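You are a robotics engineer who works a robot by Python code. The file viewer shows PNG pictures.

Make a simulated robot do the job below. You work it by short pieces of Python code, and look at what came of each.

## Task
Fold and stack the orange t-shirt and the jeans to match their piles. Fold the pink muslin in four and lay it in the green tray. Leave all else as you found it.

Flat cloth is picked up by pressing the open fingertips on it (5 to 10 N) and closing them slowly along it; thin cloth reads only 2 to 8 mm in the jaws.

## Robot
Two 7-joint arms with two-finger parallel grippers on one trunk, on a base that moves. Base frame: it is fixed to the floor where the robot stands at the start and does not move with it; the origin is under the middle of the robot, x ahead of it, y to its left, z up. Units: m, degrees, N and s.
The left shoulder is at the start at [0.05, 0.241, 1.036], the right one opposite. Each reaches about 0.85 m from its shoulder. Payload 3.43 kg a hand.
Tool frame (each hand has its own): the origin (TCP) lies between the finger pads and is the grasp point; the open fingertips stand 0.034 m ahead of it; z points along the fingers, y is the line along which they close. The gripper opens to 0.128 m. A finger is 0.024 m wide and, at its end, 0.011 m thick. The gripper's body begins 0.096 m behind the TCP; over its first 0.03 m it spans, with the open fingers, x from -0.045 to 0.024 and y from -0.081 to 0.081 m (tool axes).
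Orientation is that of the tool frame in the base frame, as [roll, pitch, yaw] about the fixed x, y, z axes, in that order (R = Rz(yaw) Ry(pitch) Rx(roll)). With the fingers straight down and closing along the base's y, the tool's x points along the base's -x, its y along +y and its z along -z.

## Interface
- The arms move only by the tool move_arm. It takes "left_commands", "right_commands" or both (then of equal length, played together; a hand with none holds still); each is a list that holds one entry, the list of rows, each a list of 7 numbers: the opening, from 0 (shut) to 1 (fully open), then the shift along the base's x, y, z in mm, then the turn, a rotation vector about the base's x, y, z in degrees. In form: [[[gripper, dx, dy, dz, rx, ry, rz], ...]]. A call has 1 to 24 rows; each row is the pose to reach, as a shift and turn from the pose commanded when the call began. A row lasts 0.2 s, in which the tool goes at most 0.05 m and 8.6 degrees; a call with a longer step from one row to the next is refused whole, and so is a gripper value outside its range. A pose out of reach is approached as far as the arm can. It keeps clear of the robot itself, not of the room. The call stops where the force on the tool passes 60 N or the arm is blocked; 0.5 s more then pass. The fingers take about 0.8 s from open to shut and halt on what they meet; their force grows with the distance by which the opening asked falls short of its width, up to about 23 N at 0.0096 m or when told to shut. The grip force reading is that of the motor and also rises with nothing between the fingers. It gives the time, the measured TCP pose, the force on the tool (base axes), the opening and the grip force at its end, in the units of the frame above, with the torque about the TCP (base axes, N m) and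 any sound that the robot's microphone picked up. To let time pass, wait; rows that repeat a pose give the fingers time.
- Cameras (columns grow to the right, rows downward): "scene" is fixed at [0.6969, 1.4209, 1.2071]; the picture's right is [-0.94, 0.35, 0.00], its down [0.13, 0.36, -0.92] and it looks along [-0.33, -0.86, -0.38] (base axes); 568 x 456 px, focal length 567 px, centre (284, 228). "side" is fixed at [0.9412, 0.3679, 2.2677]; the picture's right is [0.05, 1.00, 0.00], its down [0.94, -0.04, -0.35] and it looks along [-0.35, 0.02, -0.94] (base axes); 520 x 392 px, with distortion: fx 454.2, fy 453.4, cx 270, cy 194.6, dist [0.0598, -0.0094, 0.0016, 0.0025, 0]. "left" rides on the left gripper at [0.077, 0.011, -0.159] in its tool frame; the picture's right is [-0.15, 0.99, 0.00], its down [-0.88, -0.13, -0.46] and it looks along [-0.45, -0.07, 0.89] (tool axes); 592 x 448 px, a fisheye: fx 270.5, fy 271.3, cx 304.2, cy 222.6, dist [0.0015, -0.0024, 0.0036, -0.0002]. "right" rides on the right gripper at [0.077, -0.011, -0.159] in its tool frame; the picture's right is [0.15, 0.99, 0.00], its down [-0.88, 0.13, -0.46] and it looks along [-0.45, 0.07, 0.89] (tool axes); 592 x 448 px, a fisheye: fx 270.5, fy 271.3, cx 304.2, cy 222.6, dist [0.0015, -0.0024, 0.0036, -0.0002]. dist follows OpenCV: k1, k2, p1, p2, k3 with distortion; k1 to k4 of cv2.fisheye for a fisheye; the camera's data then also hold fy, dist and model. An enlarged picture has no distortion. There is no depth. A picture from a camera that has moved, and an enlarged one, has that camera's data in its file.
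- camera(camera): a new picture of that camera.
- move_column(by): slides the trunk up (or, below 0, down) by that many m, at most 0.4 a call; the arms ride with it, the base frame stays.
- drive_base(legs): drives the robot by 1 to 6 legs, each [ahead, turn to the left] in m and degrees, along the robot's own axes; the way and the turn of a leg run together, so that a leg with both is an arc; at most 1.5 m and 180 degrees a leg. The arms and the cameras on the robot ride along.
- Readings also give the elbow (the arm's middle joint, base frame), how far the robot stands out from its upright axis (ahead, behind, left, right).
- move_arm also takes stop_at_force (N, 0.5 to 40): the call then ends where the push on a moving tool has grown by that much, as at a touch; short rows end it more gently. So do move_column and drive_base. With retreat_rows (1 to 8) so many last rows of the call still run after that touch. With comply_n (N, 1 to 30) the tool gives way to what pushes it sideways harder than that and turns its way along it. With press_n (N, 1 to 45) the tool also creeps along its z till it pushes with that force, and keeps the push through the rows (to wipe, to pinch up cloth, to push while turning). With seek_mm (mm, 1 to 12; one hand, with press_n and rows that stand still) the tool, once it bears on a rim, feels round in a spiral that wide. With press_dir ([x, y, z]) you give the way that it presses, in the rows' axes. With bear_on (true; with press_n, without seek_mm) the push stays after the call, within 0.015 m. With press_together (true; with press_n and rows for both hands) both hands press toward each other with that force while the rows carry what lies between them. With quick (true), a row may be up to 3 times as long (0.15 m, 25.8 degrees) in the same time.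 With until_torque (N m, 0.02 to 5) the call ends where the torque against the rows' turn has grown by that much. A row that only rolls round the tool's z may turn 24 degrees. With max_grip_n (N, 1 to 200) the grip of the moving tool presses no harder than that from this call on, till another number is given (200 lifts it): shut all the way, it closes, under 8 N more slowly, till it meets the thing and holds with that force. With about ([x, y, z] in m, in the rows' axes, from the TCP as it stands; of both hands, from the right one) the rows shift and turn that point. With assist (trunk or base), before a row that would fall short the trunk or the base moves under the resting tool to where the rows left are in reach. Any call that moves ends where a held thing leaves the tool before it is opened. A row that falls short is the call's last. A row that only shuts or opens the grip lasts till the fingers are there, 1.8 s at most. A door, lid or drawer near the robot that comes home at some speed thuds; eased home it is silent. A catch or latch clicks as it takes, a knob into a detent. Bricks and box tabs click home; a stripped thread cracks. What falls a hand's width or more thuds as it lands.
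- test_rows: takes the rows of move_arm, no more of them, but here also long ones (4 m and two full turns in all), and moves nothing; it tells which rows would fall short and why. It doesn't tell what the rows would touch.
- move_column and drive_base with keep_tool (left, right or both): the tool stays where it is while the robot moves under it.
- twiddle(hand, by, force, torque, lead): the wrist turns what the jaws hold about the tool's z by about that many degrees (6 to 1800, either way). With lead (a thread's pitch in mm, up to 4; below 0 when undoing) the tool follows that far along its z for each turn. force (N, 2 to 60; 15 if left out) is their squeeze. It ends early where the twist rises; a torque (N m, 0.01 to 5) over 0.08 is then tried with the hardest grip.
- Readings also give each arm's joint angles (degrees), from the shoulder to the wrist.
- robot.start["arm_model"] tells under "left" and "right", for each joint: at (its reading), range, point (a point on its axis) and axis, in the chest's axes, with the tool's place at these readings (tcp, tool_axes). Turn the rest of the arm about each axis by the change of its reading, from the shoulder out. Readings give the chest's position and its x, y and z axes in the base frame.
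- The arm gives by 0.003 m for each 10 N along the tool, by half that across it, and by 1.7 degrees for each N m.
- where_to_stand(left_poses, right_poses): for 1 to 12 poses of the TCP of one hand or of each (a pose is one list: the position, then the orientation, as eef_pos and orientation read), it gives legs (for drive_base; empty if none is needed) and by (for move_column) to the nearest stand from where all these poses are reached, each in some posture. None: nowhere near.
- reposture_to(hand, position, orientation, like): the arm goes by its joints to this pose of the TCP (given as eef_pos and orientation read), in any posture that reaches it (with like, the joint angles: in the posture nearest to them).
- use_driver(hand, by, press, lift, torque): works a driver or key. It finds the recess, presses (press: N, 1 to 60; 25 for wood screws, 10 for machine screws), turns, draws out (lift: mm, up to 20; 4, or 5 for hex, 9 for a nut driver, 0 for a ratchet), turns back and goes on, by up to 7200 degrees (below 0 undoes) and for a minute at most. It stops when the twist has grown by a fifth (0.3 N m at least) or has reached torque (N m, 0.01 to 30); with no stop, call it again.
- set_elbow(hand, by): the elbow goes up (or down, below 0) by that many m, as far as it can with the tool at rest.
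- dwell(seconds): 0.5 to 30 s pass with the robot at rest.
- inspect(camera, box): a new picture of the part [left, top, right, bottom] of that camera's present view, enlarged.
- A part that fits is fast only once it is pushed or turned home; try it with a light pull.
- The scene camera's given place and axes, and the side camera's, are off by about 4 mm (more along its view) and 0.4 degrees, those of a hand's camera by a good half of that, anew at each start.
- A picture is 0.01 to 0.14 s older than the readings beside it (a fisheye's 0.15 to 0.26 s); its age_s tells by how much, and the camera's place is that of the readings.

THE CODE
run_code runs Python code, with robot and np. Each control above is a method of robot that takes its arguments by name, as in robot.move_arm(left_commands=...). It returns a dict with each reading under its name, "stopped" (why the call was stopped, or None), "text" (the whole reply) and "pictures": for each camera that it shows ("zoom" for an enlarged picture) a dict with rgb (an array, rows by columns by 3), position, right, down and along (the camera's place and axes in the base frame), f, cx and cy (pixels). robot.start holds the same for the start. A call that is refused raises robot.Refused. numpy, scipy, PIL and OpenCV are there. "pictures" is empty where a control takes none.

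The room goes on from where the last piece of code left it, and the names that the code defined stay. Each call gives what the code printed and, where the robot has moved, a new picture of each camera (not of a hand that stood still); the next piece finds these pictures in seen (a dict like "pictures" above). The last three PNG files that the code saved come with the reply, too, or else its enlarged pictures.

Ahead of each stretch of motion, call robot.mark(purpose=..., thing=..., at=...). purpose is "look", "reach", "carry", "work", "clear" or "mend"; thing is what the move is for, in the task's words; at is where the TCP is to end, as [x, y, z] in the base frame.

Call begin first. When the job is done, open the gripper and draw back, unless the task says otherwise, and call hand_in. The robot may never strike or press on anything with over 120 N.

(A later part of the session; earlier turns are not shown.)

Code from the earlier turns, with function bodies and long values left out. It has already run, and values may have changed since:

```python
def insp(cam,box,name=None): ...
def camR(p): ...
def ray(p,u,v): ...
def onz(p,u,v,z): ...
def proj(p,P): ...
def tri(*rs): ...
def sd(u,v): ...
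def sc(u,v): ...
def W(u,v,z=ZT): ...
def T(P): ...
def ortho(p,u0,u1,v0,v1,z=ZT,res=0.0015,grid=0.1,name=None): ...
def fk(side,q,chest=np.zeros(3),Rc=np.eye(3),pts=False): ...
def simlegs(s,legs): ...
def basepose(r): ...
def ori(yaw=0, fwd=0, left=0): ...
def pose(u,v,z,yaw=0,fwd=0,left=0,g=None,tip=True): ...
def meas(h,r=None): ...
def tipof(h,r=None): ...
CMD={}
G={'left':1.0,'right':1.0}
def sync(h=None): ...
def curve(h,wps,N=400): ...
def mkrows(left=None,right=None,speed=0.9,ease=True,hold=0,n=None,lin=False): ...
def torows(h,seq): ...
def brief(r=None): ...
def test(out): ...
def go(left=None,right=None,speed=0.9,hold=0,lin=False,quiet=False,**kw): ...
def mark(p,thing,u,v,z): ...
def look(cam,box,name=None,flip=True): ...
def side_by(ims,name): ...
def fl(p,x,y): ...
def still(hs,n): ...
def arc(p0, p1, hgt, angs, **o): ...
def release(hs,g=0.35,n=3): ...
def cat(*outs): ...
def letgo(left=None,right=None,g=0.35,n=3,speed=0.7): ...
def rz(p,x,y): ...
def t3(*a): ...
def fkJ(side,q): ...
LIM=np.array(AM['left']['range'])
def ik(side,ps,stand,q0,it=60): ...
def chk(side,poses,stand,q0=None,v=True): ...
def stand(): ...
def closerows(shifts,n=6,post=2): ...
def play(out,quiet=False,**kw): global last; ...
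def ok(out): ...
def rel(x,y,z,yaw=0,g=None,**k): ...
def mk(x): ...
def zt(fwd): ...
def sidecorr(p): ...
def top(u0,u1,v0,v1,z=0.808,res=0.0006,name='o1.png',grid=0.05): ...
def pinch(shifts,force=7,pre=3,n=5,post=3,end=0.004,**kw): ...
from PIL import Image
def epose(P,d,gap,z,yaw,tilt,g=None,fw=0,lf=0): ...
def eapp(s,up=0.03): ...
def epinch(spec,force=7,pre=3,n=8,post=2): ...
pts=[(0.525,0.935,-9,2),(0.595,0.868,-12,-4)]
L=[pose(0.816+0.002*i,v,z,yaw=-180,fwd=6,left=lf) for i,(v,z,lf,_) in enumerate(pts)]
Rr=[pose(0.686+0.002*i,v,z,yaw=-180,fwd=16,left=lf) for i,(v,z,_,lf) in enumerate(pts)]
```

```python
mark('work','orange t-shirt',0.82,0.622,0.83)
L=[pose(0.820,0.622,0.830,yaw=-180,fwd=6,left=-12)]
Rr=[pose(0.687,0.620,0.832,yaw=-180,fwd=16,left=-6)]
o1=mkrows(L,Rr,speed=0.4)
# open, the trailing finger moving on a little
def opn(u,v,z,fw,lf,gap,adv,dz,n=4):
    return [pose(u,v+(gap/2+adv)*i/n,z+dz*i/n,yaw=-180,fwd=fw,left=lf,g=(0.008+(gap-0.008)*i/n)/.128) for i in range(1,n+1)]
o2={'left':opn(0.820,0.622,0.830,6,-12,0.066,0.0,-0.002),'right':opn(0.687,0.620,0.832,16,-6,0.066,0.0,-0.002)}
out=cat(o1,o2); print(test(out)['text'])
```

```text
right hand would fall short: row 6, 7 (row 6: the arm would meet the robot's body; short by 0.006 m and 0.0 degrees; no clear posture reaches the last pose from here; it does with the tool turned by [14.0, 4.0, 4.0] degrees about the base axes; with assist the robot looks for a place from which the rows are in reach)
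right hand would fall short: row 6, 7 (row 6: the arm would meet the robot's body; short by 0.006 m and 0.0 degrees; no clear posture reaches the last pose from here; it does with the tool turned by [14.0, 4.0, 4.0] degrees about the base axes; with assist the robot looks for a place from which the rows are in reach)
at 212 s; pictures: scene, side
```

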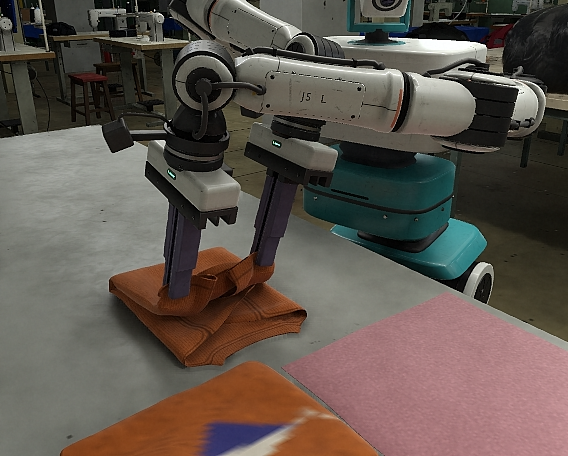

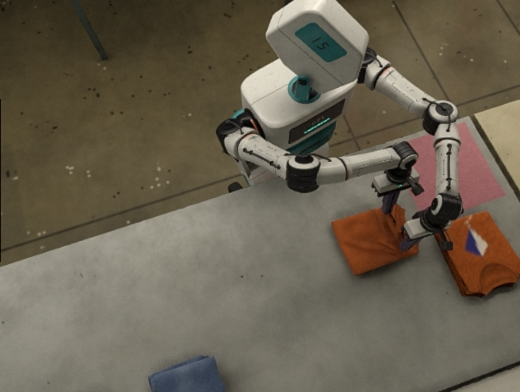

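```python
print(LIM)
sp={'left':dict(P=(0.824,0.620),d=(0,-1),gap=0.068,end=0.012,z=0.812,yaw=-180,t0=8,t1=14,fw=6),
    'right':dict(P=(0.684,0.620),d=(0,-1),gap=0.068,end=0.012,z=0.814,yaw=-180,t0=8,t1=14,fw=16)}
for hd in (20,24,28):
    st=(0.25,0.417,hd,1.037); print(hd)
    for h in sp:
        s=sp[h]
        chk(h,[CMD[h],eapp(s)[1],epose(s['P'],s['d'],0.012,s['z'],s['yaw'],14,fw=s['fw']),pose(s['P'][0],0.55,0.95,yaw=-180,fwd=s['fw'],left=-10)],st)
```

```text
[[ -66.  170.]
 [ -23.  147.]
 [-147.  147.]
 [   2.  144.]
 [-164.  164.]
 [-115.  115.]
 [-172.  172.]]
20
   l [  99    0  -88   43  103  -88 -157] err 0 margin 15 [0.51 0.75 1.09]
   l [  94    4  -90   42   98  -85 -161] err 0 margin 11 [0.51 0.77 1.06]
   l [  92    4  -86   42   99  -84 -162] err 0 margin 10 [0.51 0.77 1.05]
   l [ 108  -20  -85   11  103  -98 -166] err 0 margin 3 [0.51 0.64 1.13]
   r [ 119    0 -107   85  -75   84   99] err 0 margin 23 [0.63 0.32 1.18]
   r [ 105  -14 -104   65  -84   90   96] err 0 margin 9 [0.62 0.39 1.11]
   r [ 106  -14 -106   65  -82   94   96] err 0 margin 9 [0.62 0.39 1.11]
   r [ 130    2 -108   83  -64   93   92] err 0 margin 22 [0.6  0.3  1.23]
24
   l [  99  -10  -86   30  102  -90 -163] err 0 margin 9 [0.5  0.71 1.08]
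   l [  93   -6  -88   29   96  -86 -168] err 0 margin 4 [0.5  0.73 1.05]
   l [  92   -6  -83   29   98  -86 -168] err 0 margin 4 [0.5  0.73 1.05]
   l [ 109  -23  -89   11  109  -96 -167] err 12 margin 0 [0.49 0.64 1.13]
   r [ 120    5 -109   89  -74   84  102] err 0 margin 28 [0.65 0.32 1.19]
   r [ 107   -9 -107   70  -82   89  100] err 0 margin 14 [0.63 0.4  1.12]
   r [ 108   -9 -109   71  -79   93   99] err 0 margin 14 [0.63 0.4  1.13]
   r [ 131    7 -109   88  -63   93   95] err 0 margin 22 [0.62 0.3  1.24]
28
   l [  98  -22  -76   13   92  -92 -172] err 4 margin 0 [0.49 0.67 1.08]
   l [  92  -15  -81   21   90  -87 -172] err 8 margin 0 [0.49 0.71 1.05]
   l [  91  -15  -76   20   90  -87 -172] err 8 margin 0 [0.49 0.71 1.05]
   l [ 109  -23  -90   15  111  -93 -165] err 27 margin 0 [0.48 0.65 1.13]
   r [ 121   10 -110   94  -74   83  105] err 0 margin 32 [0.66 0.32 1.19]
   r [ 109   -4 -109   76  -80   87  103] err 0 margin 19 [0.65 0.4  1.13]
   r [ 110   -4 -111   76  -77   92  102] err 0 margin 19 [0.65 0.4  1.14]
   r [ 133   11 -111   92  -63   93   98] err 0 margin 22 [0.63 0.3  1.24]
at 212 s; pictures: none, as the robot has not moved
```

```python
last=robot.drive_base(legs=[[0,8.5]],keep_tool='both'); sync()
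o1=mkrows(L,Rr,speed=0.4)
out=cat(o1,o2); play(ok(out))
look('scene',[80,180,330,400],'c.png');
ortho(robot.camera(camera='left')['pictures']['left'],0.58,0.92,0.36,0.78,z=0.815,res=0.0005,grid=0.02,name='o1.png')
ortho(robot.camera(camera='right')['pictures']['right'],0.58,0.92,0.36,0.78,z=0.815,res=0.0005,grid=0.02,name='o2.png');
```

```text
every row is in reach
t=216.5 stopped=None
 l tip [0.8198 0.6558 0.8277] z[ 0.1  -0.2  -0.97] y[-0.01 -0.98  0.2 ] F [-0.6 -0.   0.5] open 0.0664 gf 0.2 q [  94    2  -84   38   98  -88 -165] elb [0.5  0.77 1.06]
 r tip [0.6861 0.6526 0.8304] z[ 0.28 -0.1  -0.96] y[-0.02 -0.99  0.1 ] F [-0.1 -0.4  0.2] open 0.0658 gf 0.2 q [ 115  -11 -113   70  -71   82   97] elb [0.61 0.39 1.16]
 base [ 0.2505  0.4172 21.8444] chest z 1.036
left joints allow a turn about the tool's z of: [0.0, -340.0]
right joints allow a turn about the tool's z of: [70.0, 0.0]
at 216 s; pictures: scene, right, left, side, c.png, o1.png, o2.png
```

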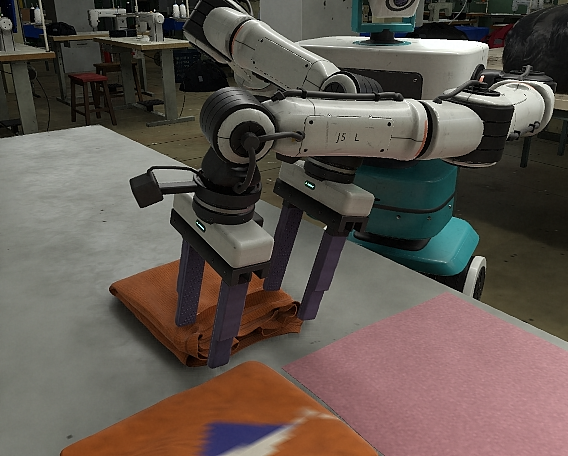

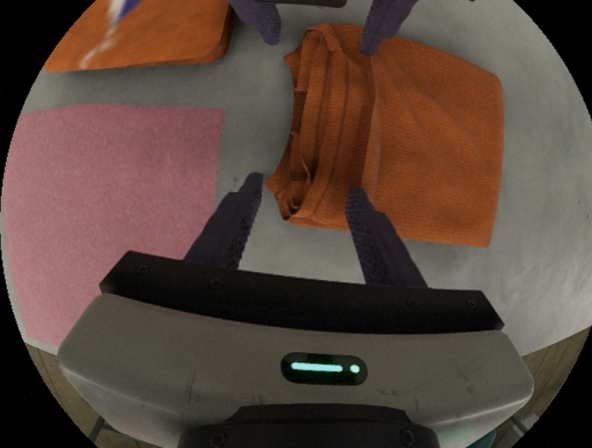

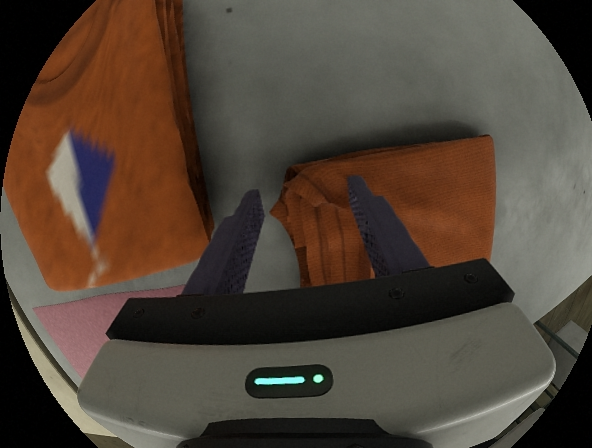

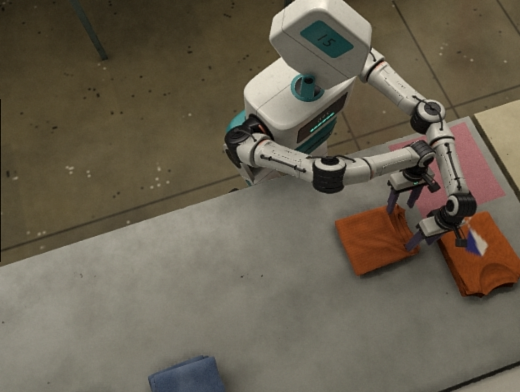

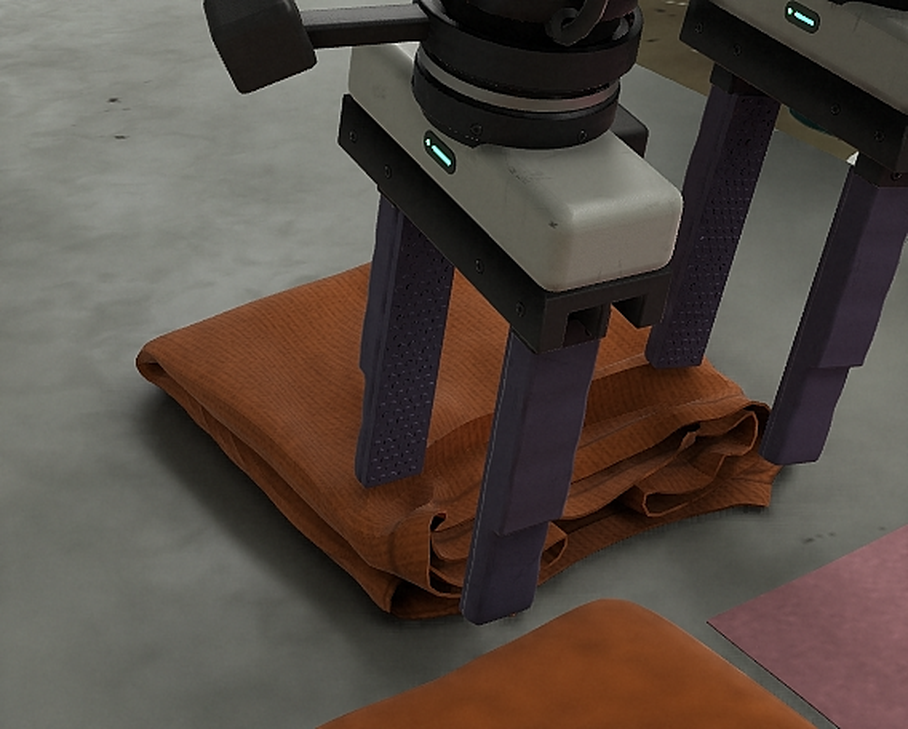

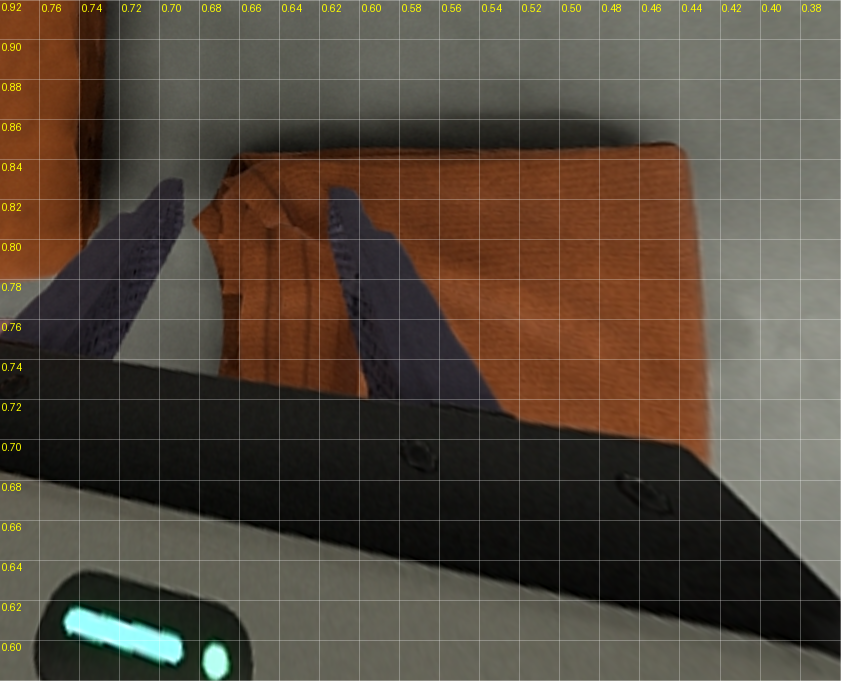

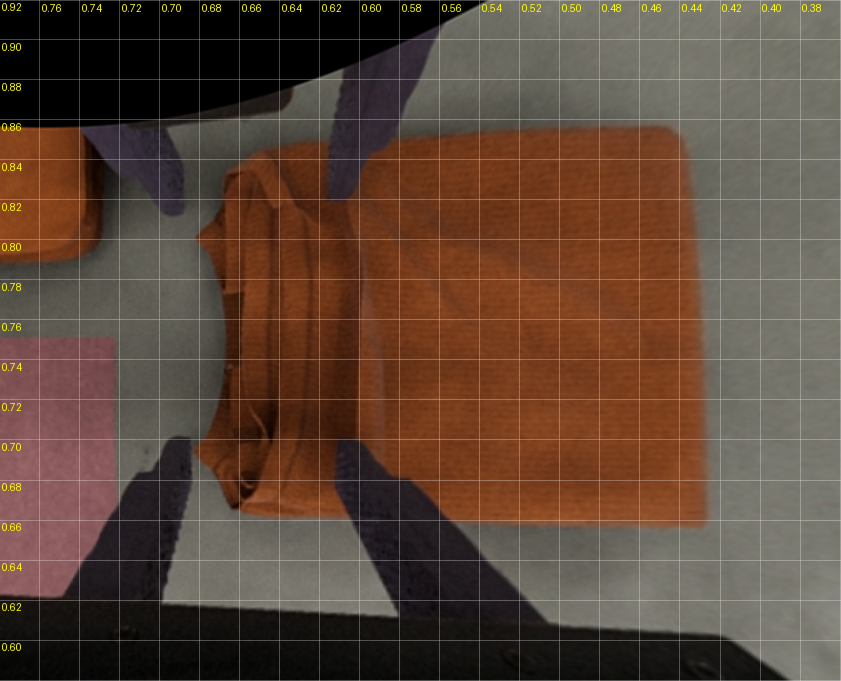

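```python
mark('reach','orange t-shirt',0.823,0.63,0.81)
sp={'left':dict(P=(0.823,0.624),d=(0,-1),gap=0.072,end=0.012,z=0.813,yaw=-180,t0=8,t1=14,fw=6),
    'right':dict(P=(0.684,0.622),d=(0,-1),gap=0.072,end=0.012,z=0.8145,yaw=-180,t0=7,t1=13,fw=16)}
A={h:[epose(s['P'],s['d'],s['gap'],s['z']+0.012,s['yaw'],s['t0'],g=s['gap']/.128,fw=s['fw']),eapp(s)[1]] for h,s in sp.items()}
out=mkrows(A['left'],A['right'],speed=0.25)
E={h:[epose(s['P'],s['d'],s['end'],s['z']-0.004,s['yaw'],s['t1'],fw=s['fw'],g=0.1)] for h,s in sp.items()}
ok(cat(out,E))
play(out)
look('scene',[130,240,330,400],'c.png');
```

```text
every row is in reach
t=217.1 stopped=stopped in row 2 (left hand): the arm was blocked (arm near the other arm); the commanded pose is now the measured one
 l tip [0.8198 0.6557 0.8277] z[ 0.1  -0.2  -0.97] y[-0.01 -0.98  0.2 ] F [-0.6  0.9 -1.5] open 0.0716 gf 0.1 q [  94    2  -84   38   97  -88 -165] elb [0.5  0.77 1.06]
 r tip [0.686  0.6525 0.8304] z[ 0.28 -0.1  -0.96] y[-0.01 -0.99  0.1 ] F [ 0.4  0.4 -0.7] open 0.0718 gf 0.2 q [ 115  -11 -113   70  -71   82   97] elb [0.61 0.39 1.16]
 base [ 0.2505  0.4171 21.8444] chest z 1.036
left joints allow a turn about the tool's z of: [0.0, -340.0]
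right joints allow a turn about the tool's z of: [70.0, 0.0]
stops so far: 1
stopped in row 2 (left hand): the arm was blocked (arm near the other arm); the commanded pose is now the measured one
at 217 s; pictures: scene, right, left, side, c.png
```

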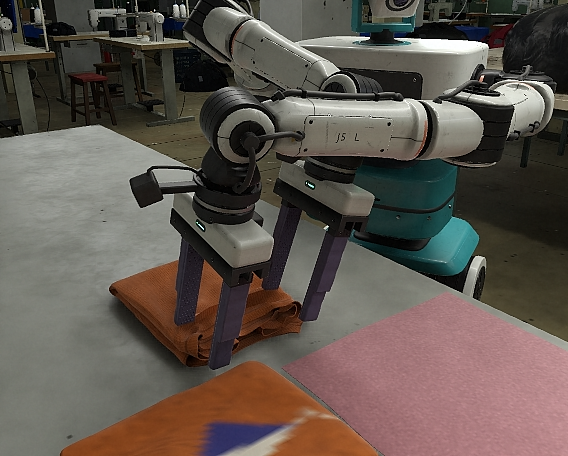

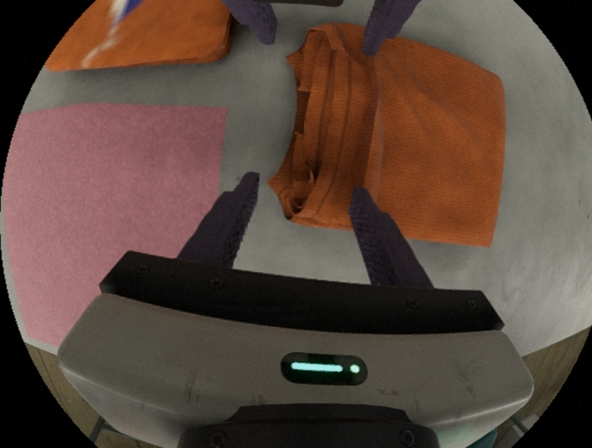

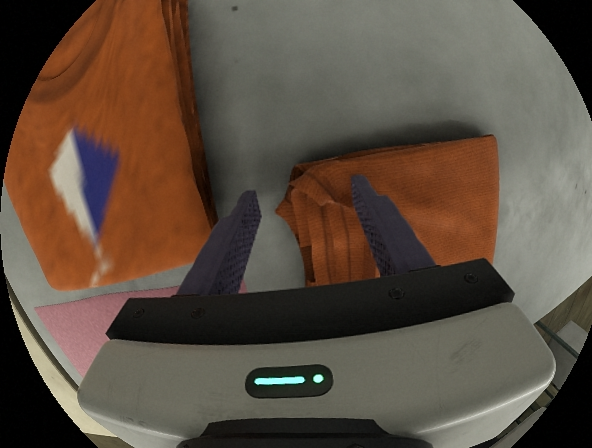

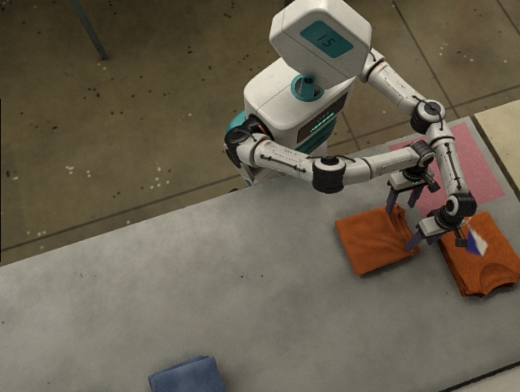

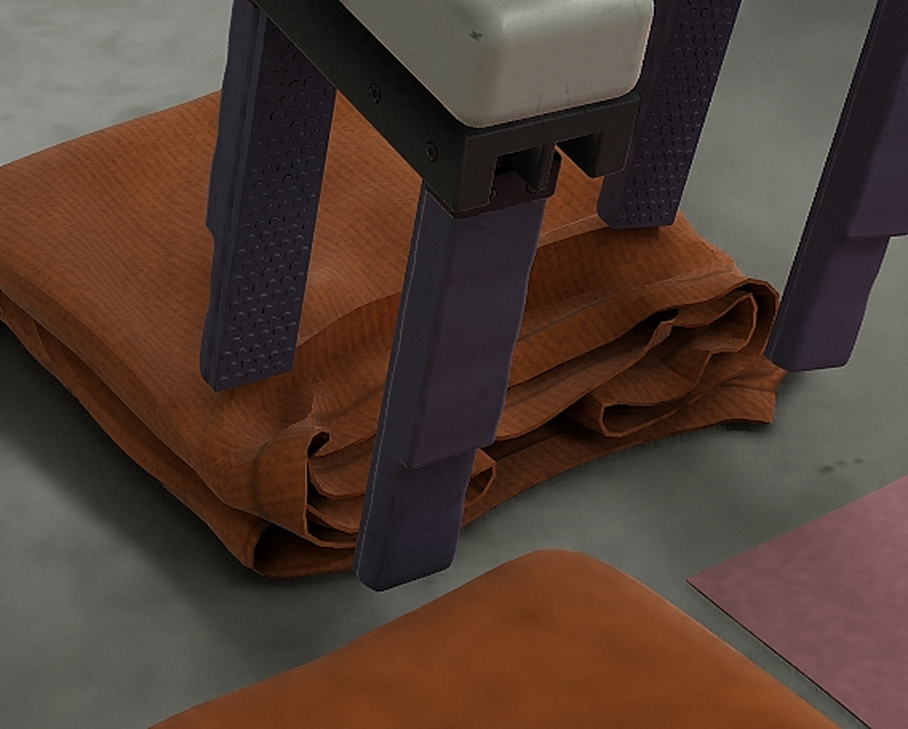

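```python
sp={'left':dict(P=(0.823,0.624),d=(0,-1),gap=0.068,end=0.012,z=0.8235,yaw=-178,t0=18,t1=22,fw=6),
    'right':dict(P=(0.684,0.622),d=(0,-1),gap=0.072,end=0.012,z=0.8145,yaw=-181,t0=7,t1=11,fw=16)}
sl,sr=sp['left'],sp['right']
Lw=[epose(sl['P'],sl['d'],sl['gap'],0.835,sl['yaw'],sl['t0'],g=sl['gap']/.128,fw=6),eapp(sl)[1]]
Rw=[(CMD['right'][0]-[0,0,0.002],CMD['right'][1],sr['gap']/.128),eapp(sr)[1]]
out=mkrows(Lw,Rw,speed=0.3)
E={h:[epose(s['P'],s['d'],s['end'],0.808,s['yaw'],s['t1'],fw=s['fw'],g=0.1)] for h,s in sp.items()}
ok(cat(out,E))
play(out)
look('scene',[130,240,330,400],'c.png');
```

```text
every row is in reach
t=218.4 stopped=None
 l tip [0.8228 0.6556 0.8154] z[ 0.11 -0.31 -0.95] y[ 0.02 -0.95  0.31] F [1.6 3.1 5.5] open 0.0682 gf 0.0 q [  91    3  -81   35  100  -86 -168] elb [0.5  0.77 1.04]
 r tip [0.6834 0.6573 0.8099] z[ 0.28 -0.12 -0.95] y[-0.03 -0.99  0.12] F [-0.8 -0.8  0.3] open 0.0720 gf 0.3 q [ 113  -14 -115   68  -72   81   98] elb [0.61 0.4  1.14]
 base [ 0.2502  0.4169 21.8408] chest z 1.037
left joints allow a turn about the tool's z of: [0.0, -340.0]
right joints allow a turn about the tool's z of: [70.0, -10.0]
stops so far: 1
at 218 s; pictures: scene, right, left, side, c.png
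```

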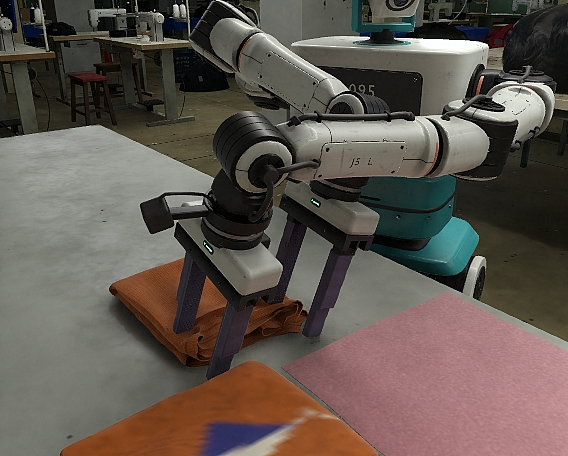

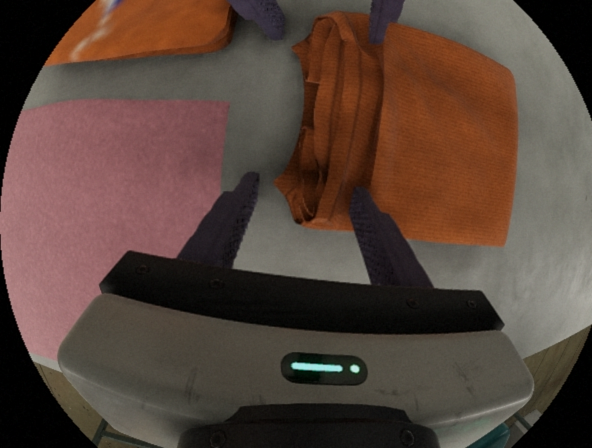

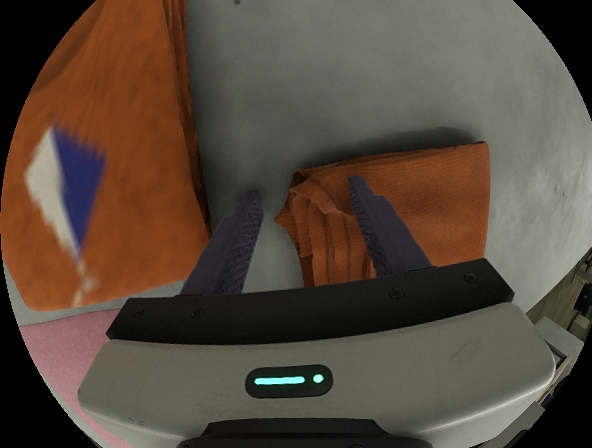

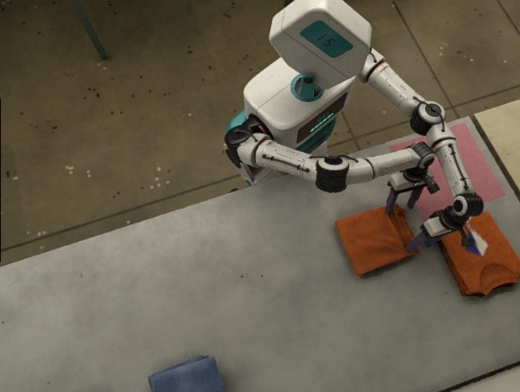

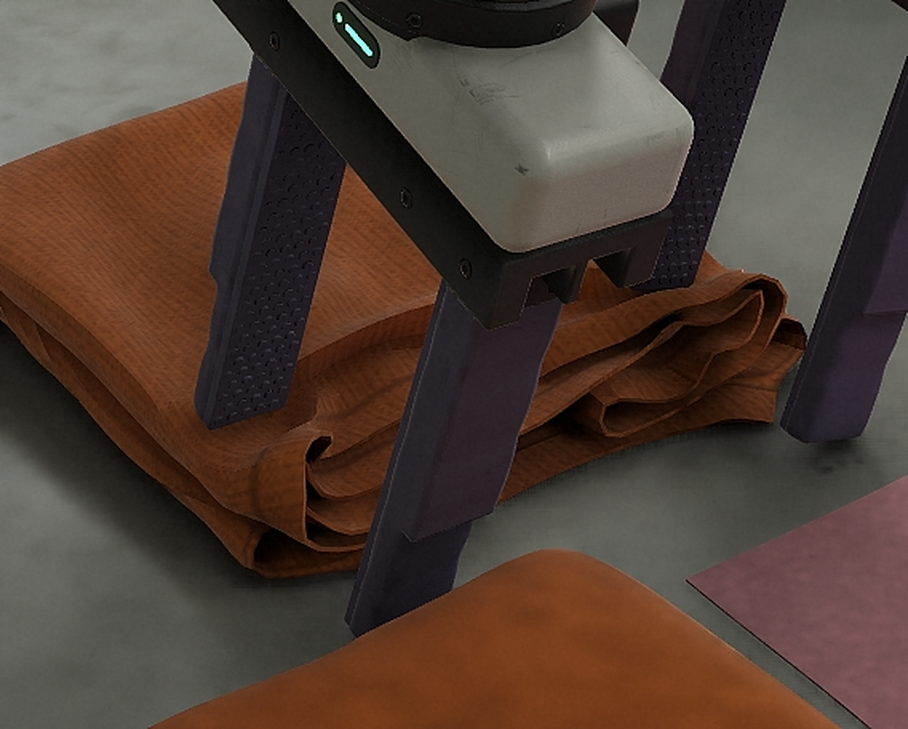

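```python
def epinch(spec,force=7,pre=3,n=8,post=2):
    out={}
    for h,s in spec.items():
        k=dict(fw=s.get('fw',0),lf=s.get('lf',0))
        p0=epose(s['P'],s['d'],s['gap'],s['z'],s['yaw'],s['t0'],**k)[0]; off=CMD[h][0]-p0
        seq=[(CMD[h][0],CMD[h][1],G[h])]*pre
        for i in range(1,n+1):
            gp=s['gap']*(1-i/n); ge=max(gp,s['end']); f=(s['gap']-ge)/(s['gap']-s['end'])
            p,R,_=epose(s['P'],s['d'],ge,s['z']+(s.get('z1',s['z'])-s['z'])*f,s['yaw'],s['t0']+(s['t1']-s['t0'])*f,**k)
            seq.append((p+off,R,gp/.128))
        out[h]=seq+[seq[-1]]*post
    return play(out,press_n=force)
sp['left']['z1']=0.8095; sp['right']['z1']=0.810
epinch(sp,force=7,pre=2,n=9,post=3)
look('right',[200,100,400,260],'a.png',flip=False); look('left',[200,100,400,260],'b.png',flip=False);look('scene',[130,240,330,400],'c.png');
```

```text
t=221.6 stopped=None
 l tip [0.8226 0.6289 0.8095] z[ 0.1  -0.38 -0.92] y[ 0.02 -0.92  0.38] F [-1.5  1.5  6.7] open 0.0060 gf 17.7 q [  89    2  -79   36  101  -85 -167] elb [0.5  0.77 1.03]
 r tip [0.6852 0.6285 0.8096] z[ 0.28 -0.19 -0.94] y[-0.05 -0.98  0.18] F [0.1 1.4 7.2] open 0.0082 gf 16.4 q [ 114  -12 -116   71  -72   84   99] elb [0.61 0.39 1.15]
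 base [ 0.2497  0.4169 21.8444] chest z 1.037
left joints allow a turn about the tool's z of: [0.0, -340.0]
right joints allow a turn about the tool's z of: [70.0, -20.0]
stops so far: 1
at 222 s; pictures: scene, right, left, side, a.png, b.png, c.png
```

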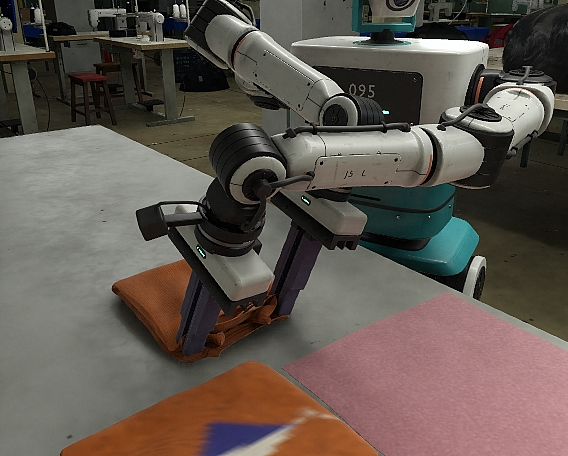

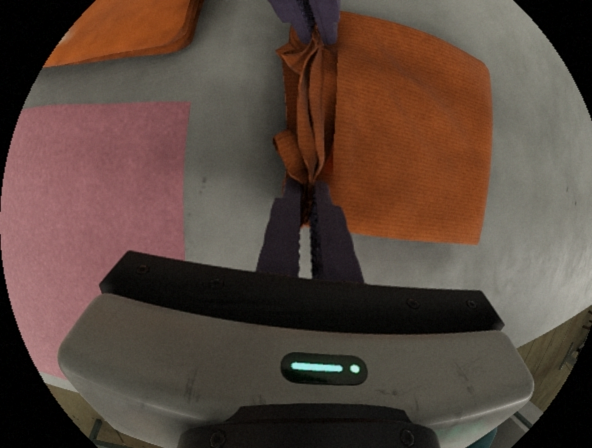

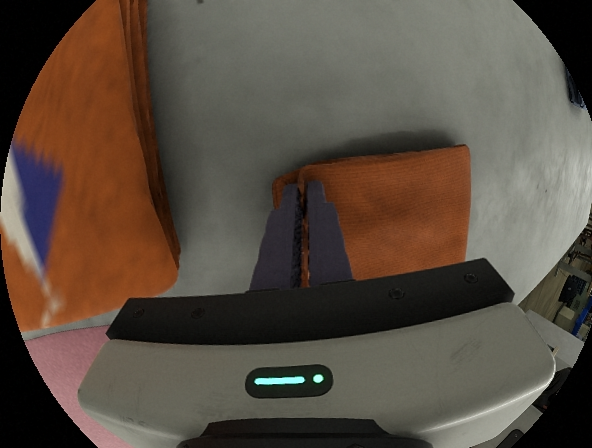

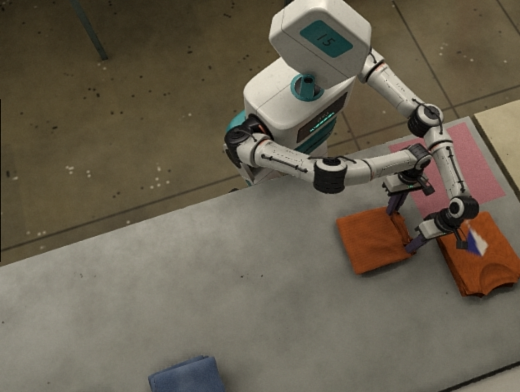

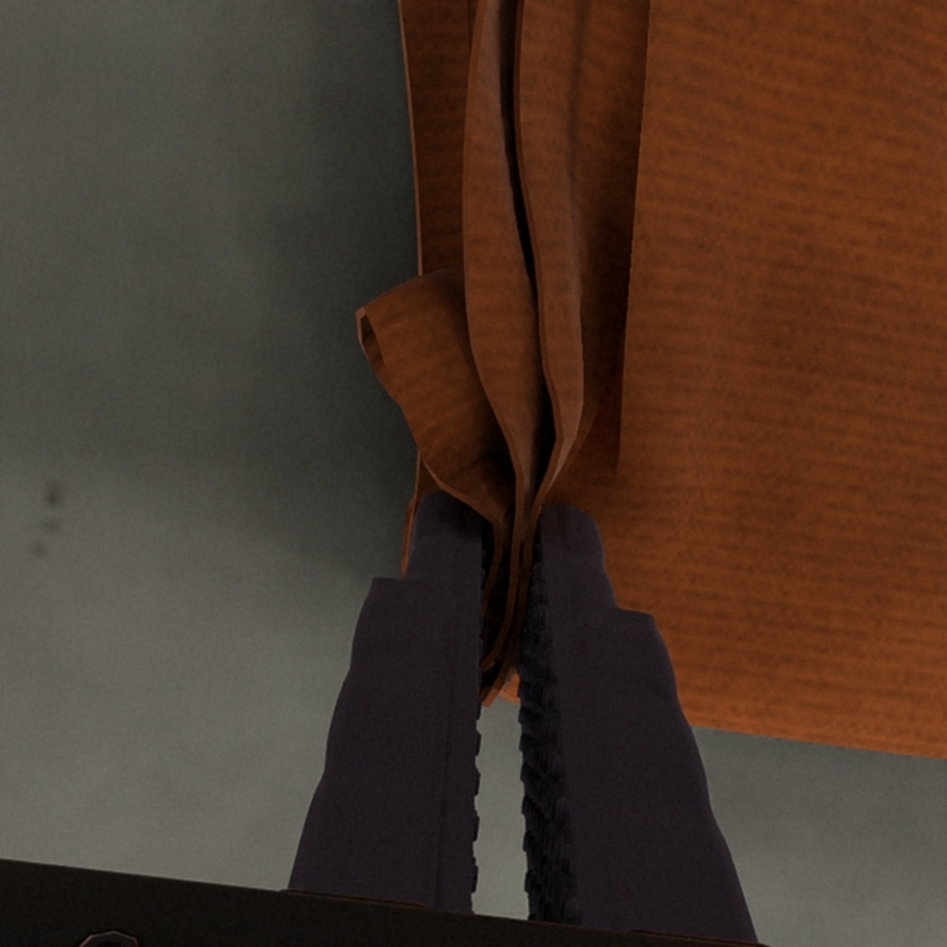

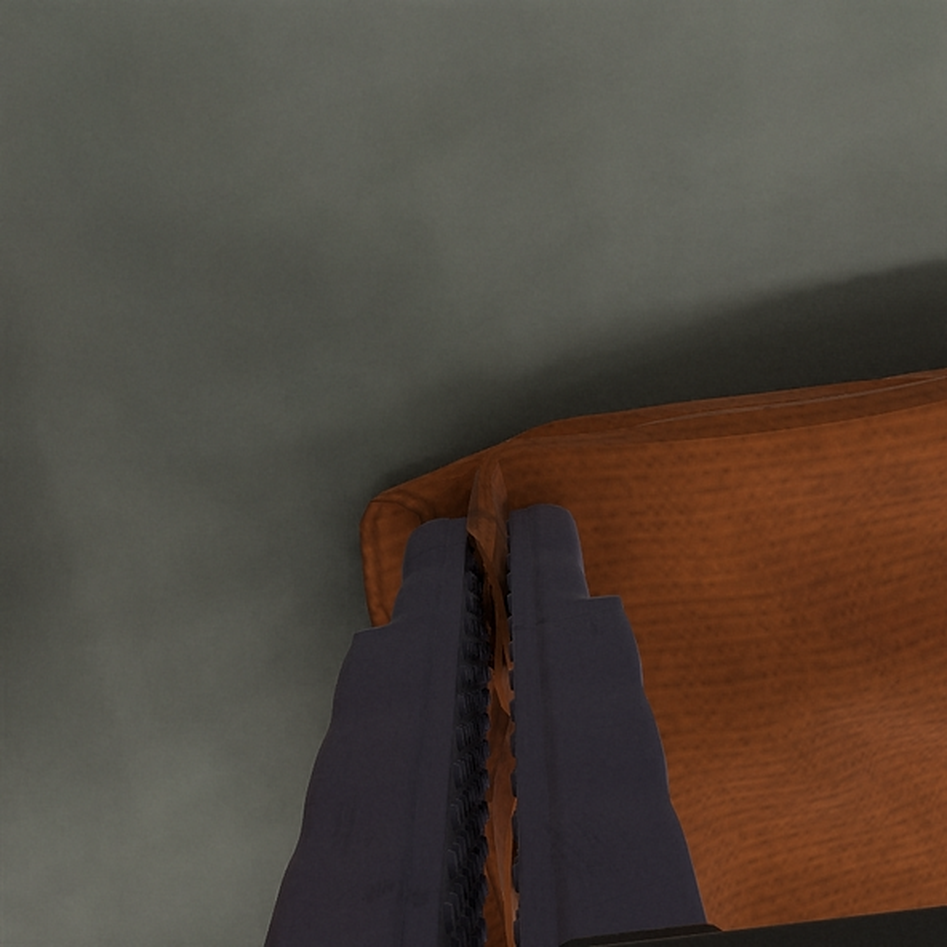

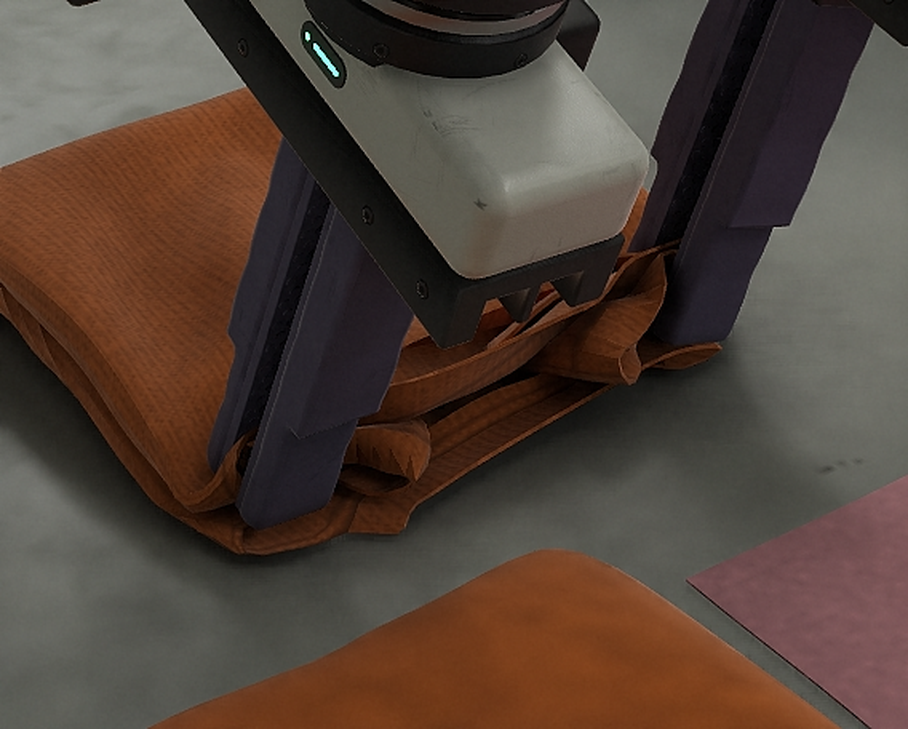

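```python
ortho(insp('scene',[90,250,330,390]),0.58,0.92,0.36,0.78,z=0.804,res=0.0005,grid=0.02,name='o1.png')
ortho(seen['right'],0.58,0.92,0.36,0.78,z=0.815,res=0.0005,grid=0.02,name='o2.png')
look('right',[250,130,370,260],'a.png',flip=False);
```

```text
at 222 s; pictures: o1.png, o2.png, a.png
```

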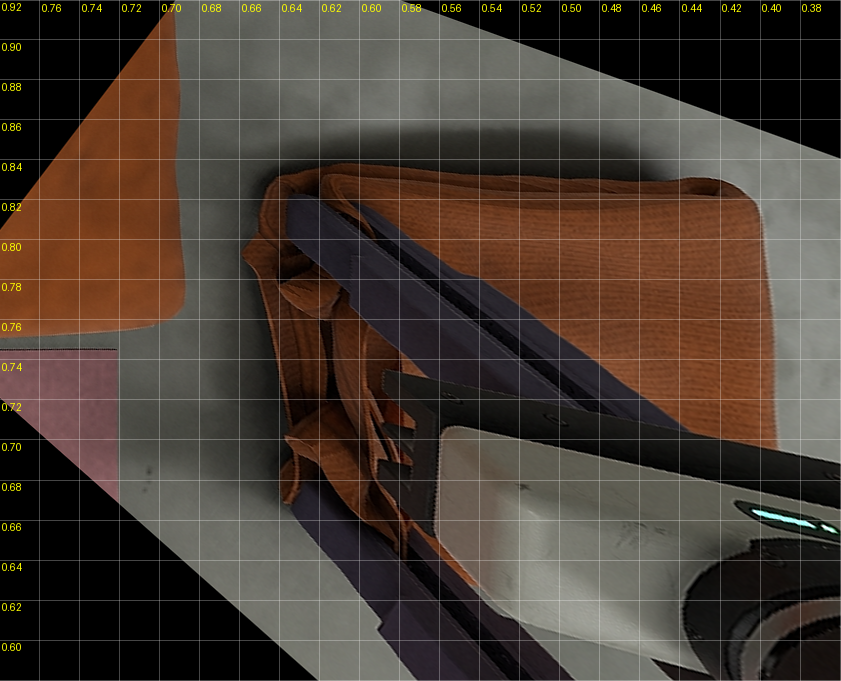

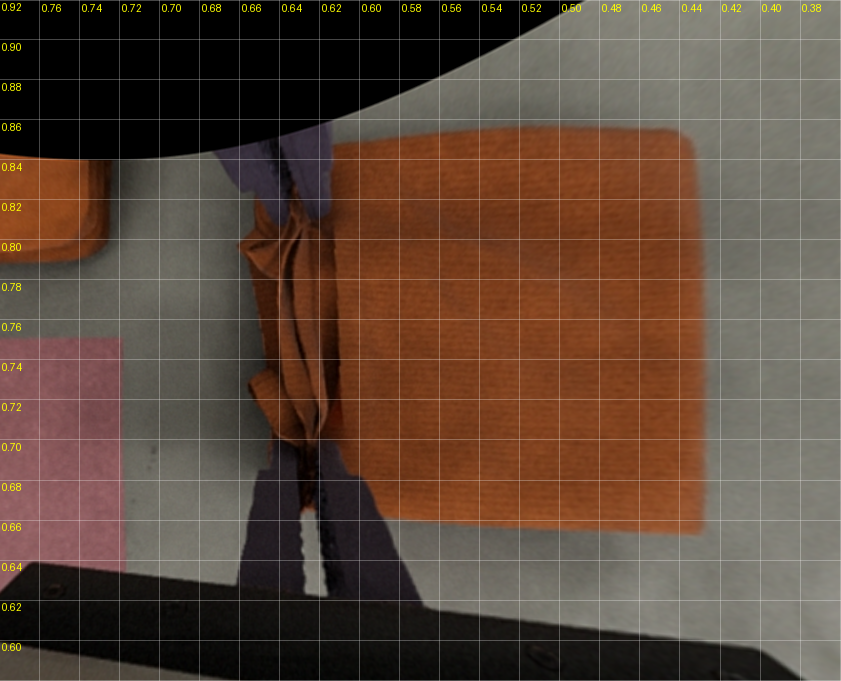

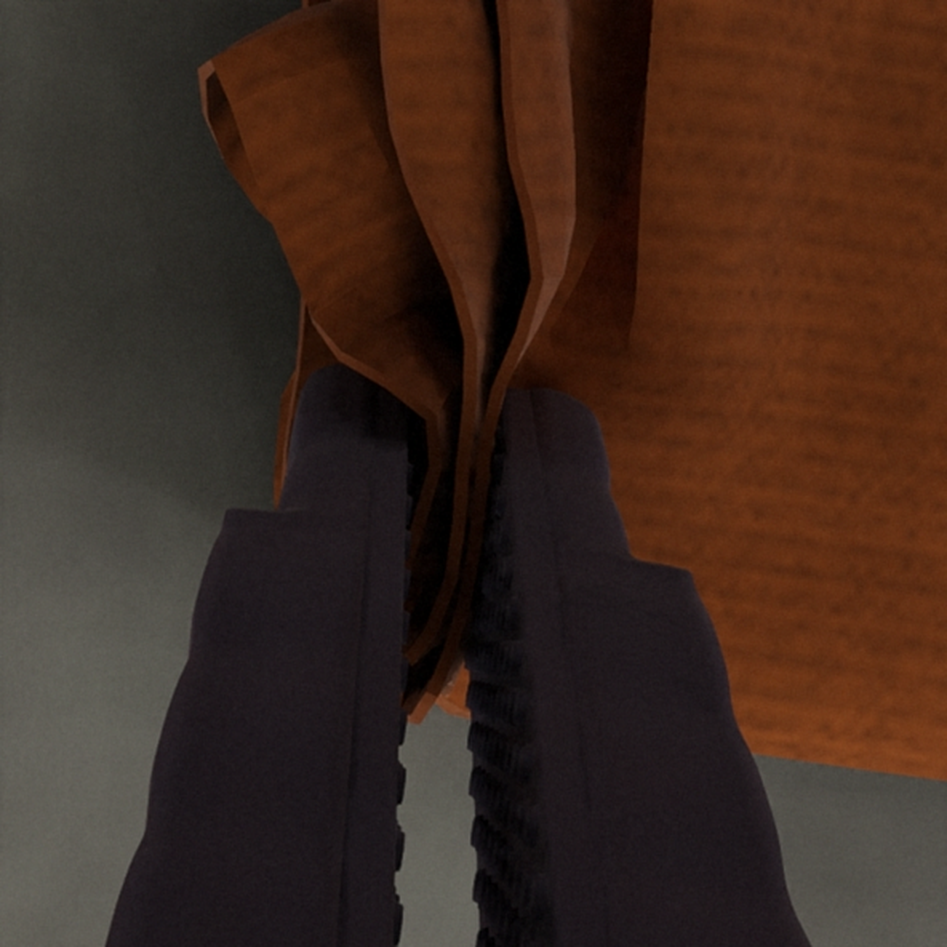

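```python
mark('carry','orange t-shirt',0.82,0.62,0.85)
L=[pose(0.8226,0.622,0.850,yaw=-177,fwd=6,left=-21)]
Rr=[pose(0.685,0.621,0.850,yaw=-181,fwd=16,left=-9)]
play(ok(mkrows(L,Rr,speed=0.25)))
look('scene',[100,240,330,400],'c.png');look('right',[200,60,400,260],'a.png',flip=False);
```

```text
every row is in reach
t=222.7 stopped=None
 l tip [0.8224 0.6231 0.8502] z[ 0.1  -0.36 -0.93] y[ 0.03 -0.93  0.36] F [-0.4  2.1 -0.4] open 0.0056 gf 17.0 q [  93    0  -77   34  100  -89 -165] elb [0.5  0.76 1.06]
 r tip [0.6834 0.6206 0.8501] z[ 0.28 -0.15 -0.95] y[-0.04 -0.99  0.15] F [ 0.1 -0.2 -1. ] open 0.0076 gf 15.2 q [ 119   -8 -113   76  -70   85   98] elb [0.62 0.37 1.18]
 base [ 0.2505  0.4171 21.8444] chest z 1.036
left joints allow a turn about the tool's z of: [0.0, -340.0]
right joints allow a turn about the tool's z of: [70.0, -10.0]
stops so far: 1
at 223 s; pictures: scene, right, left, side, c.png, a.png
```

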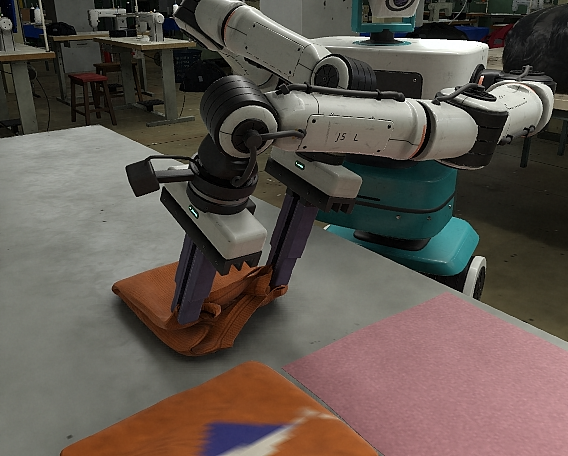

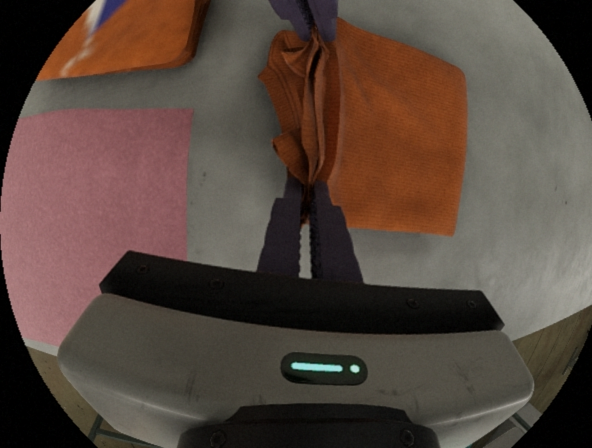

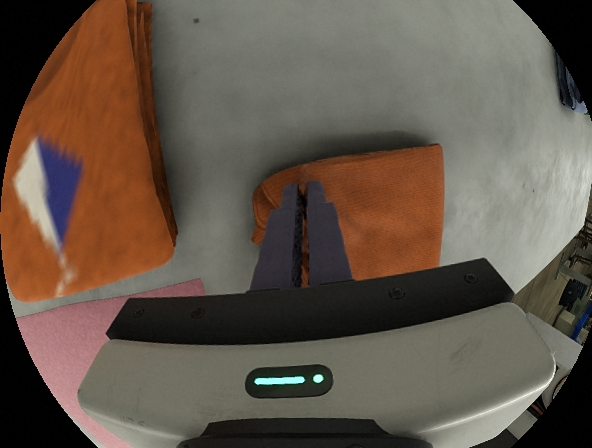

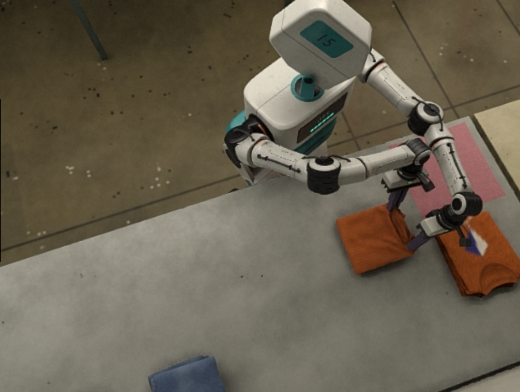

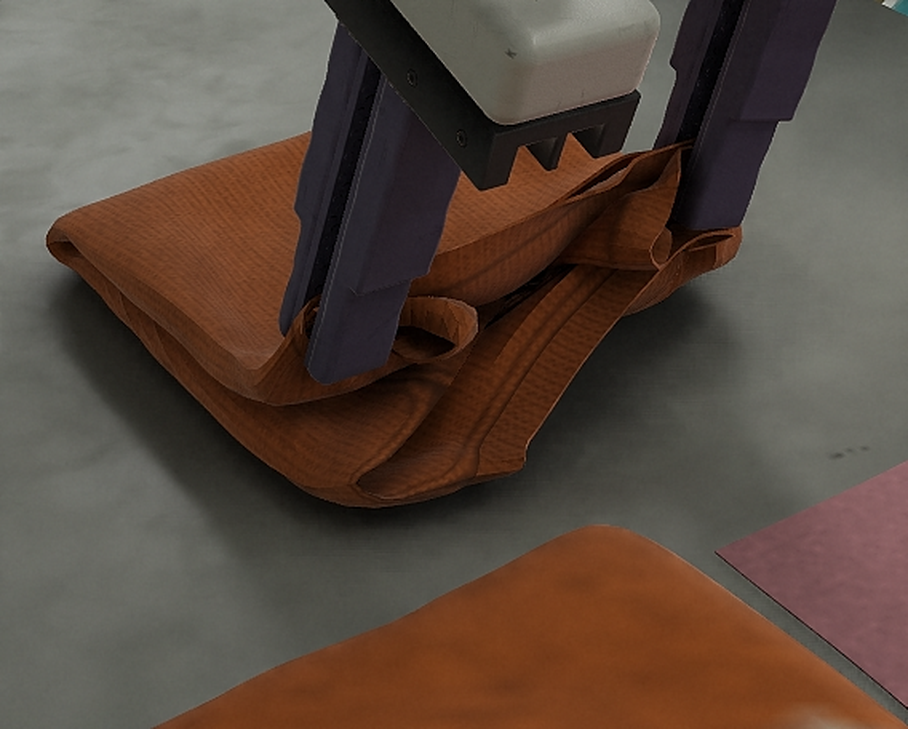

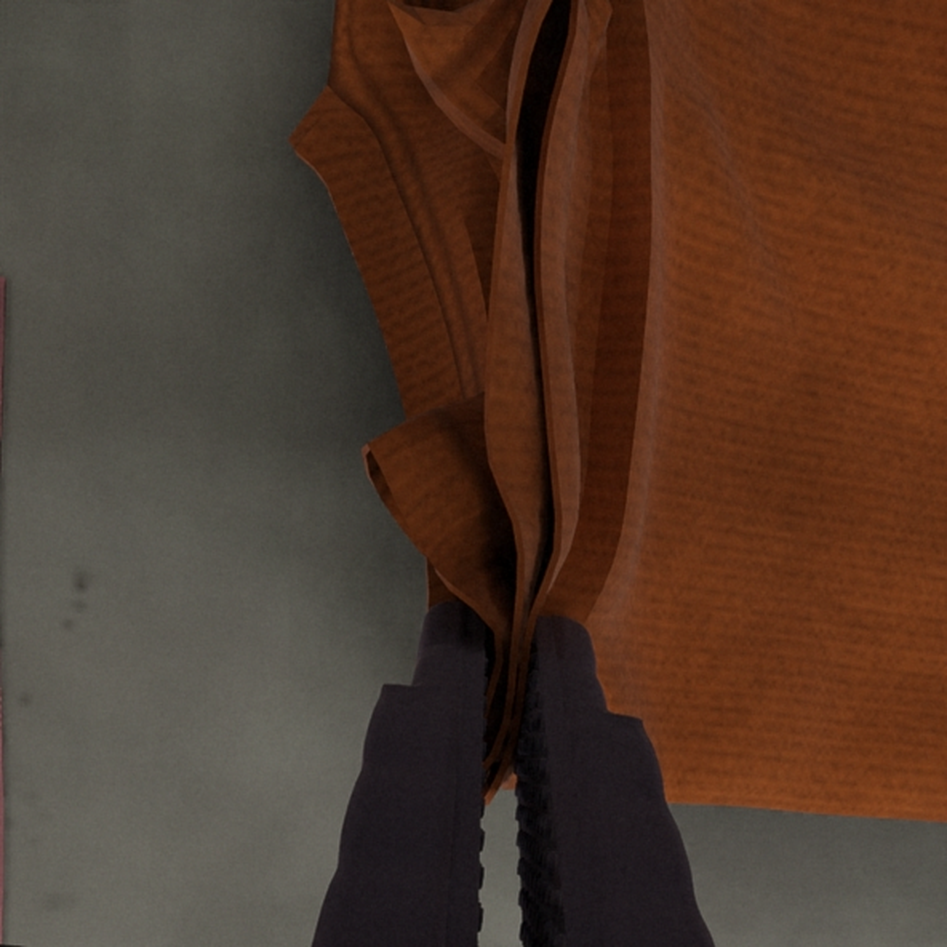

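```python
pa=insp('scene',[150,280,270,380]); Image.fromarray(pa['rgb']).save('a.png')
pb=insp('right',[240,10,360,130]); Image.fromarray(pb['rgb']).save('b.png')
pc=insp('left',[230,140,350,260]); Image.fromarray(pc['rgb']).save('c.png'); print(pa['rgb'].shape,pb['rgb'].shape)
```

```text
(456, 568, 3) (592, 592, 3)
at 223 s; pictures: a.png, b.png, c.png
```

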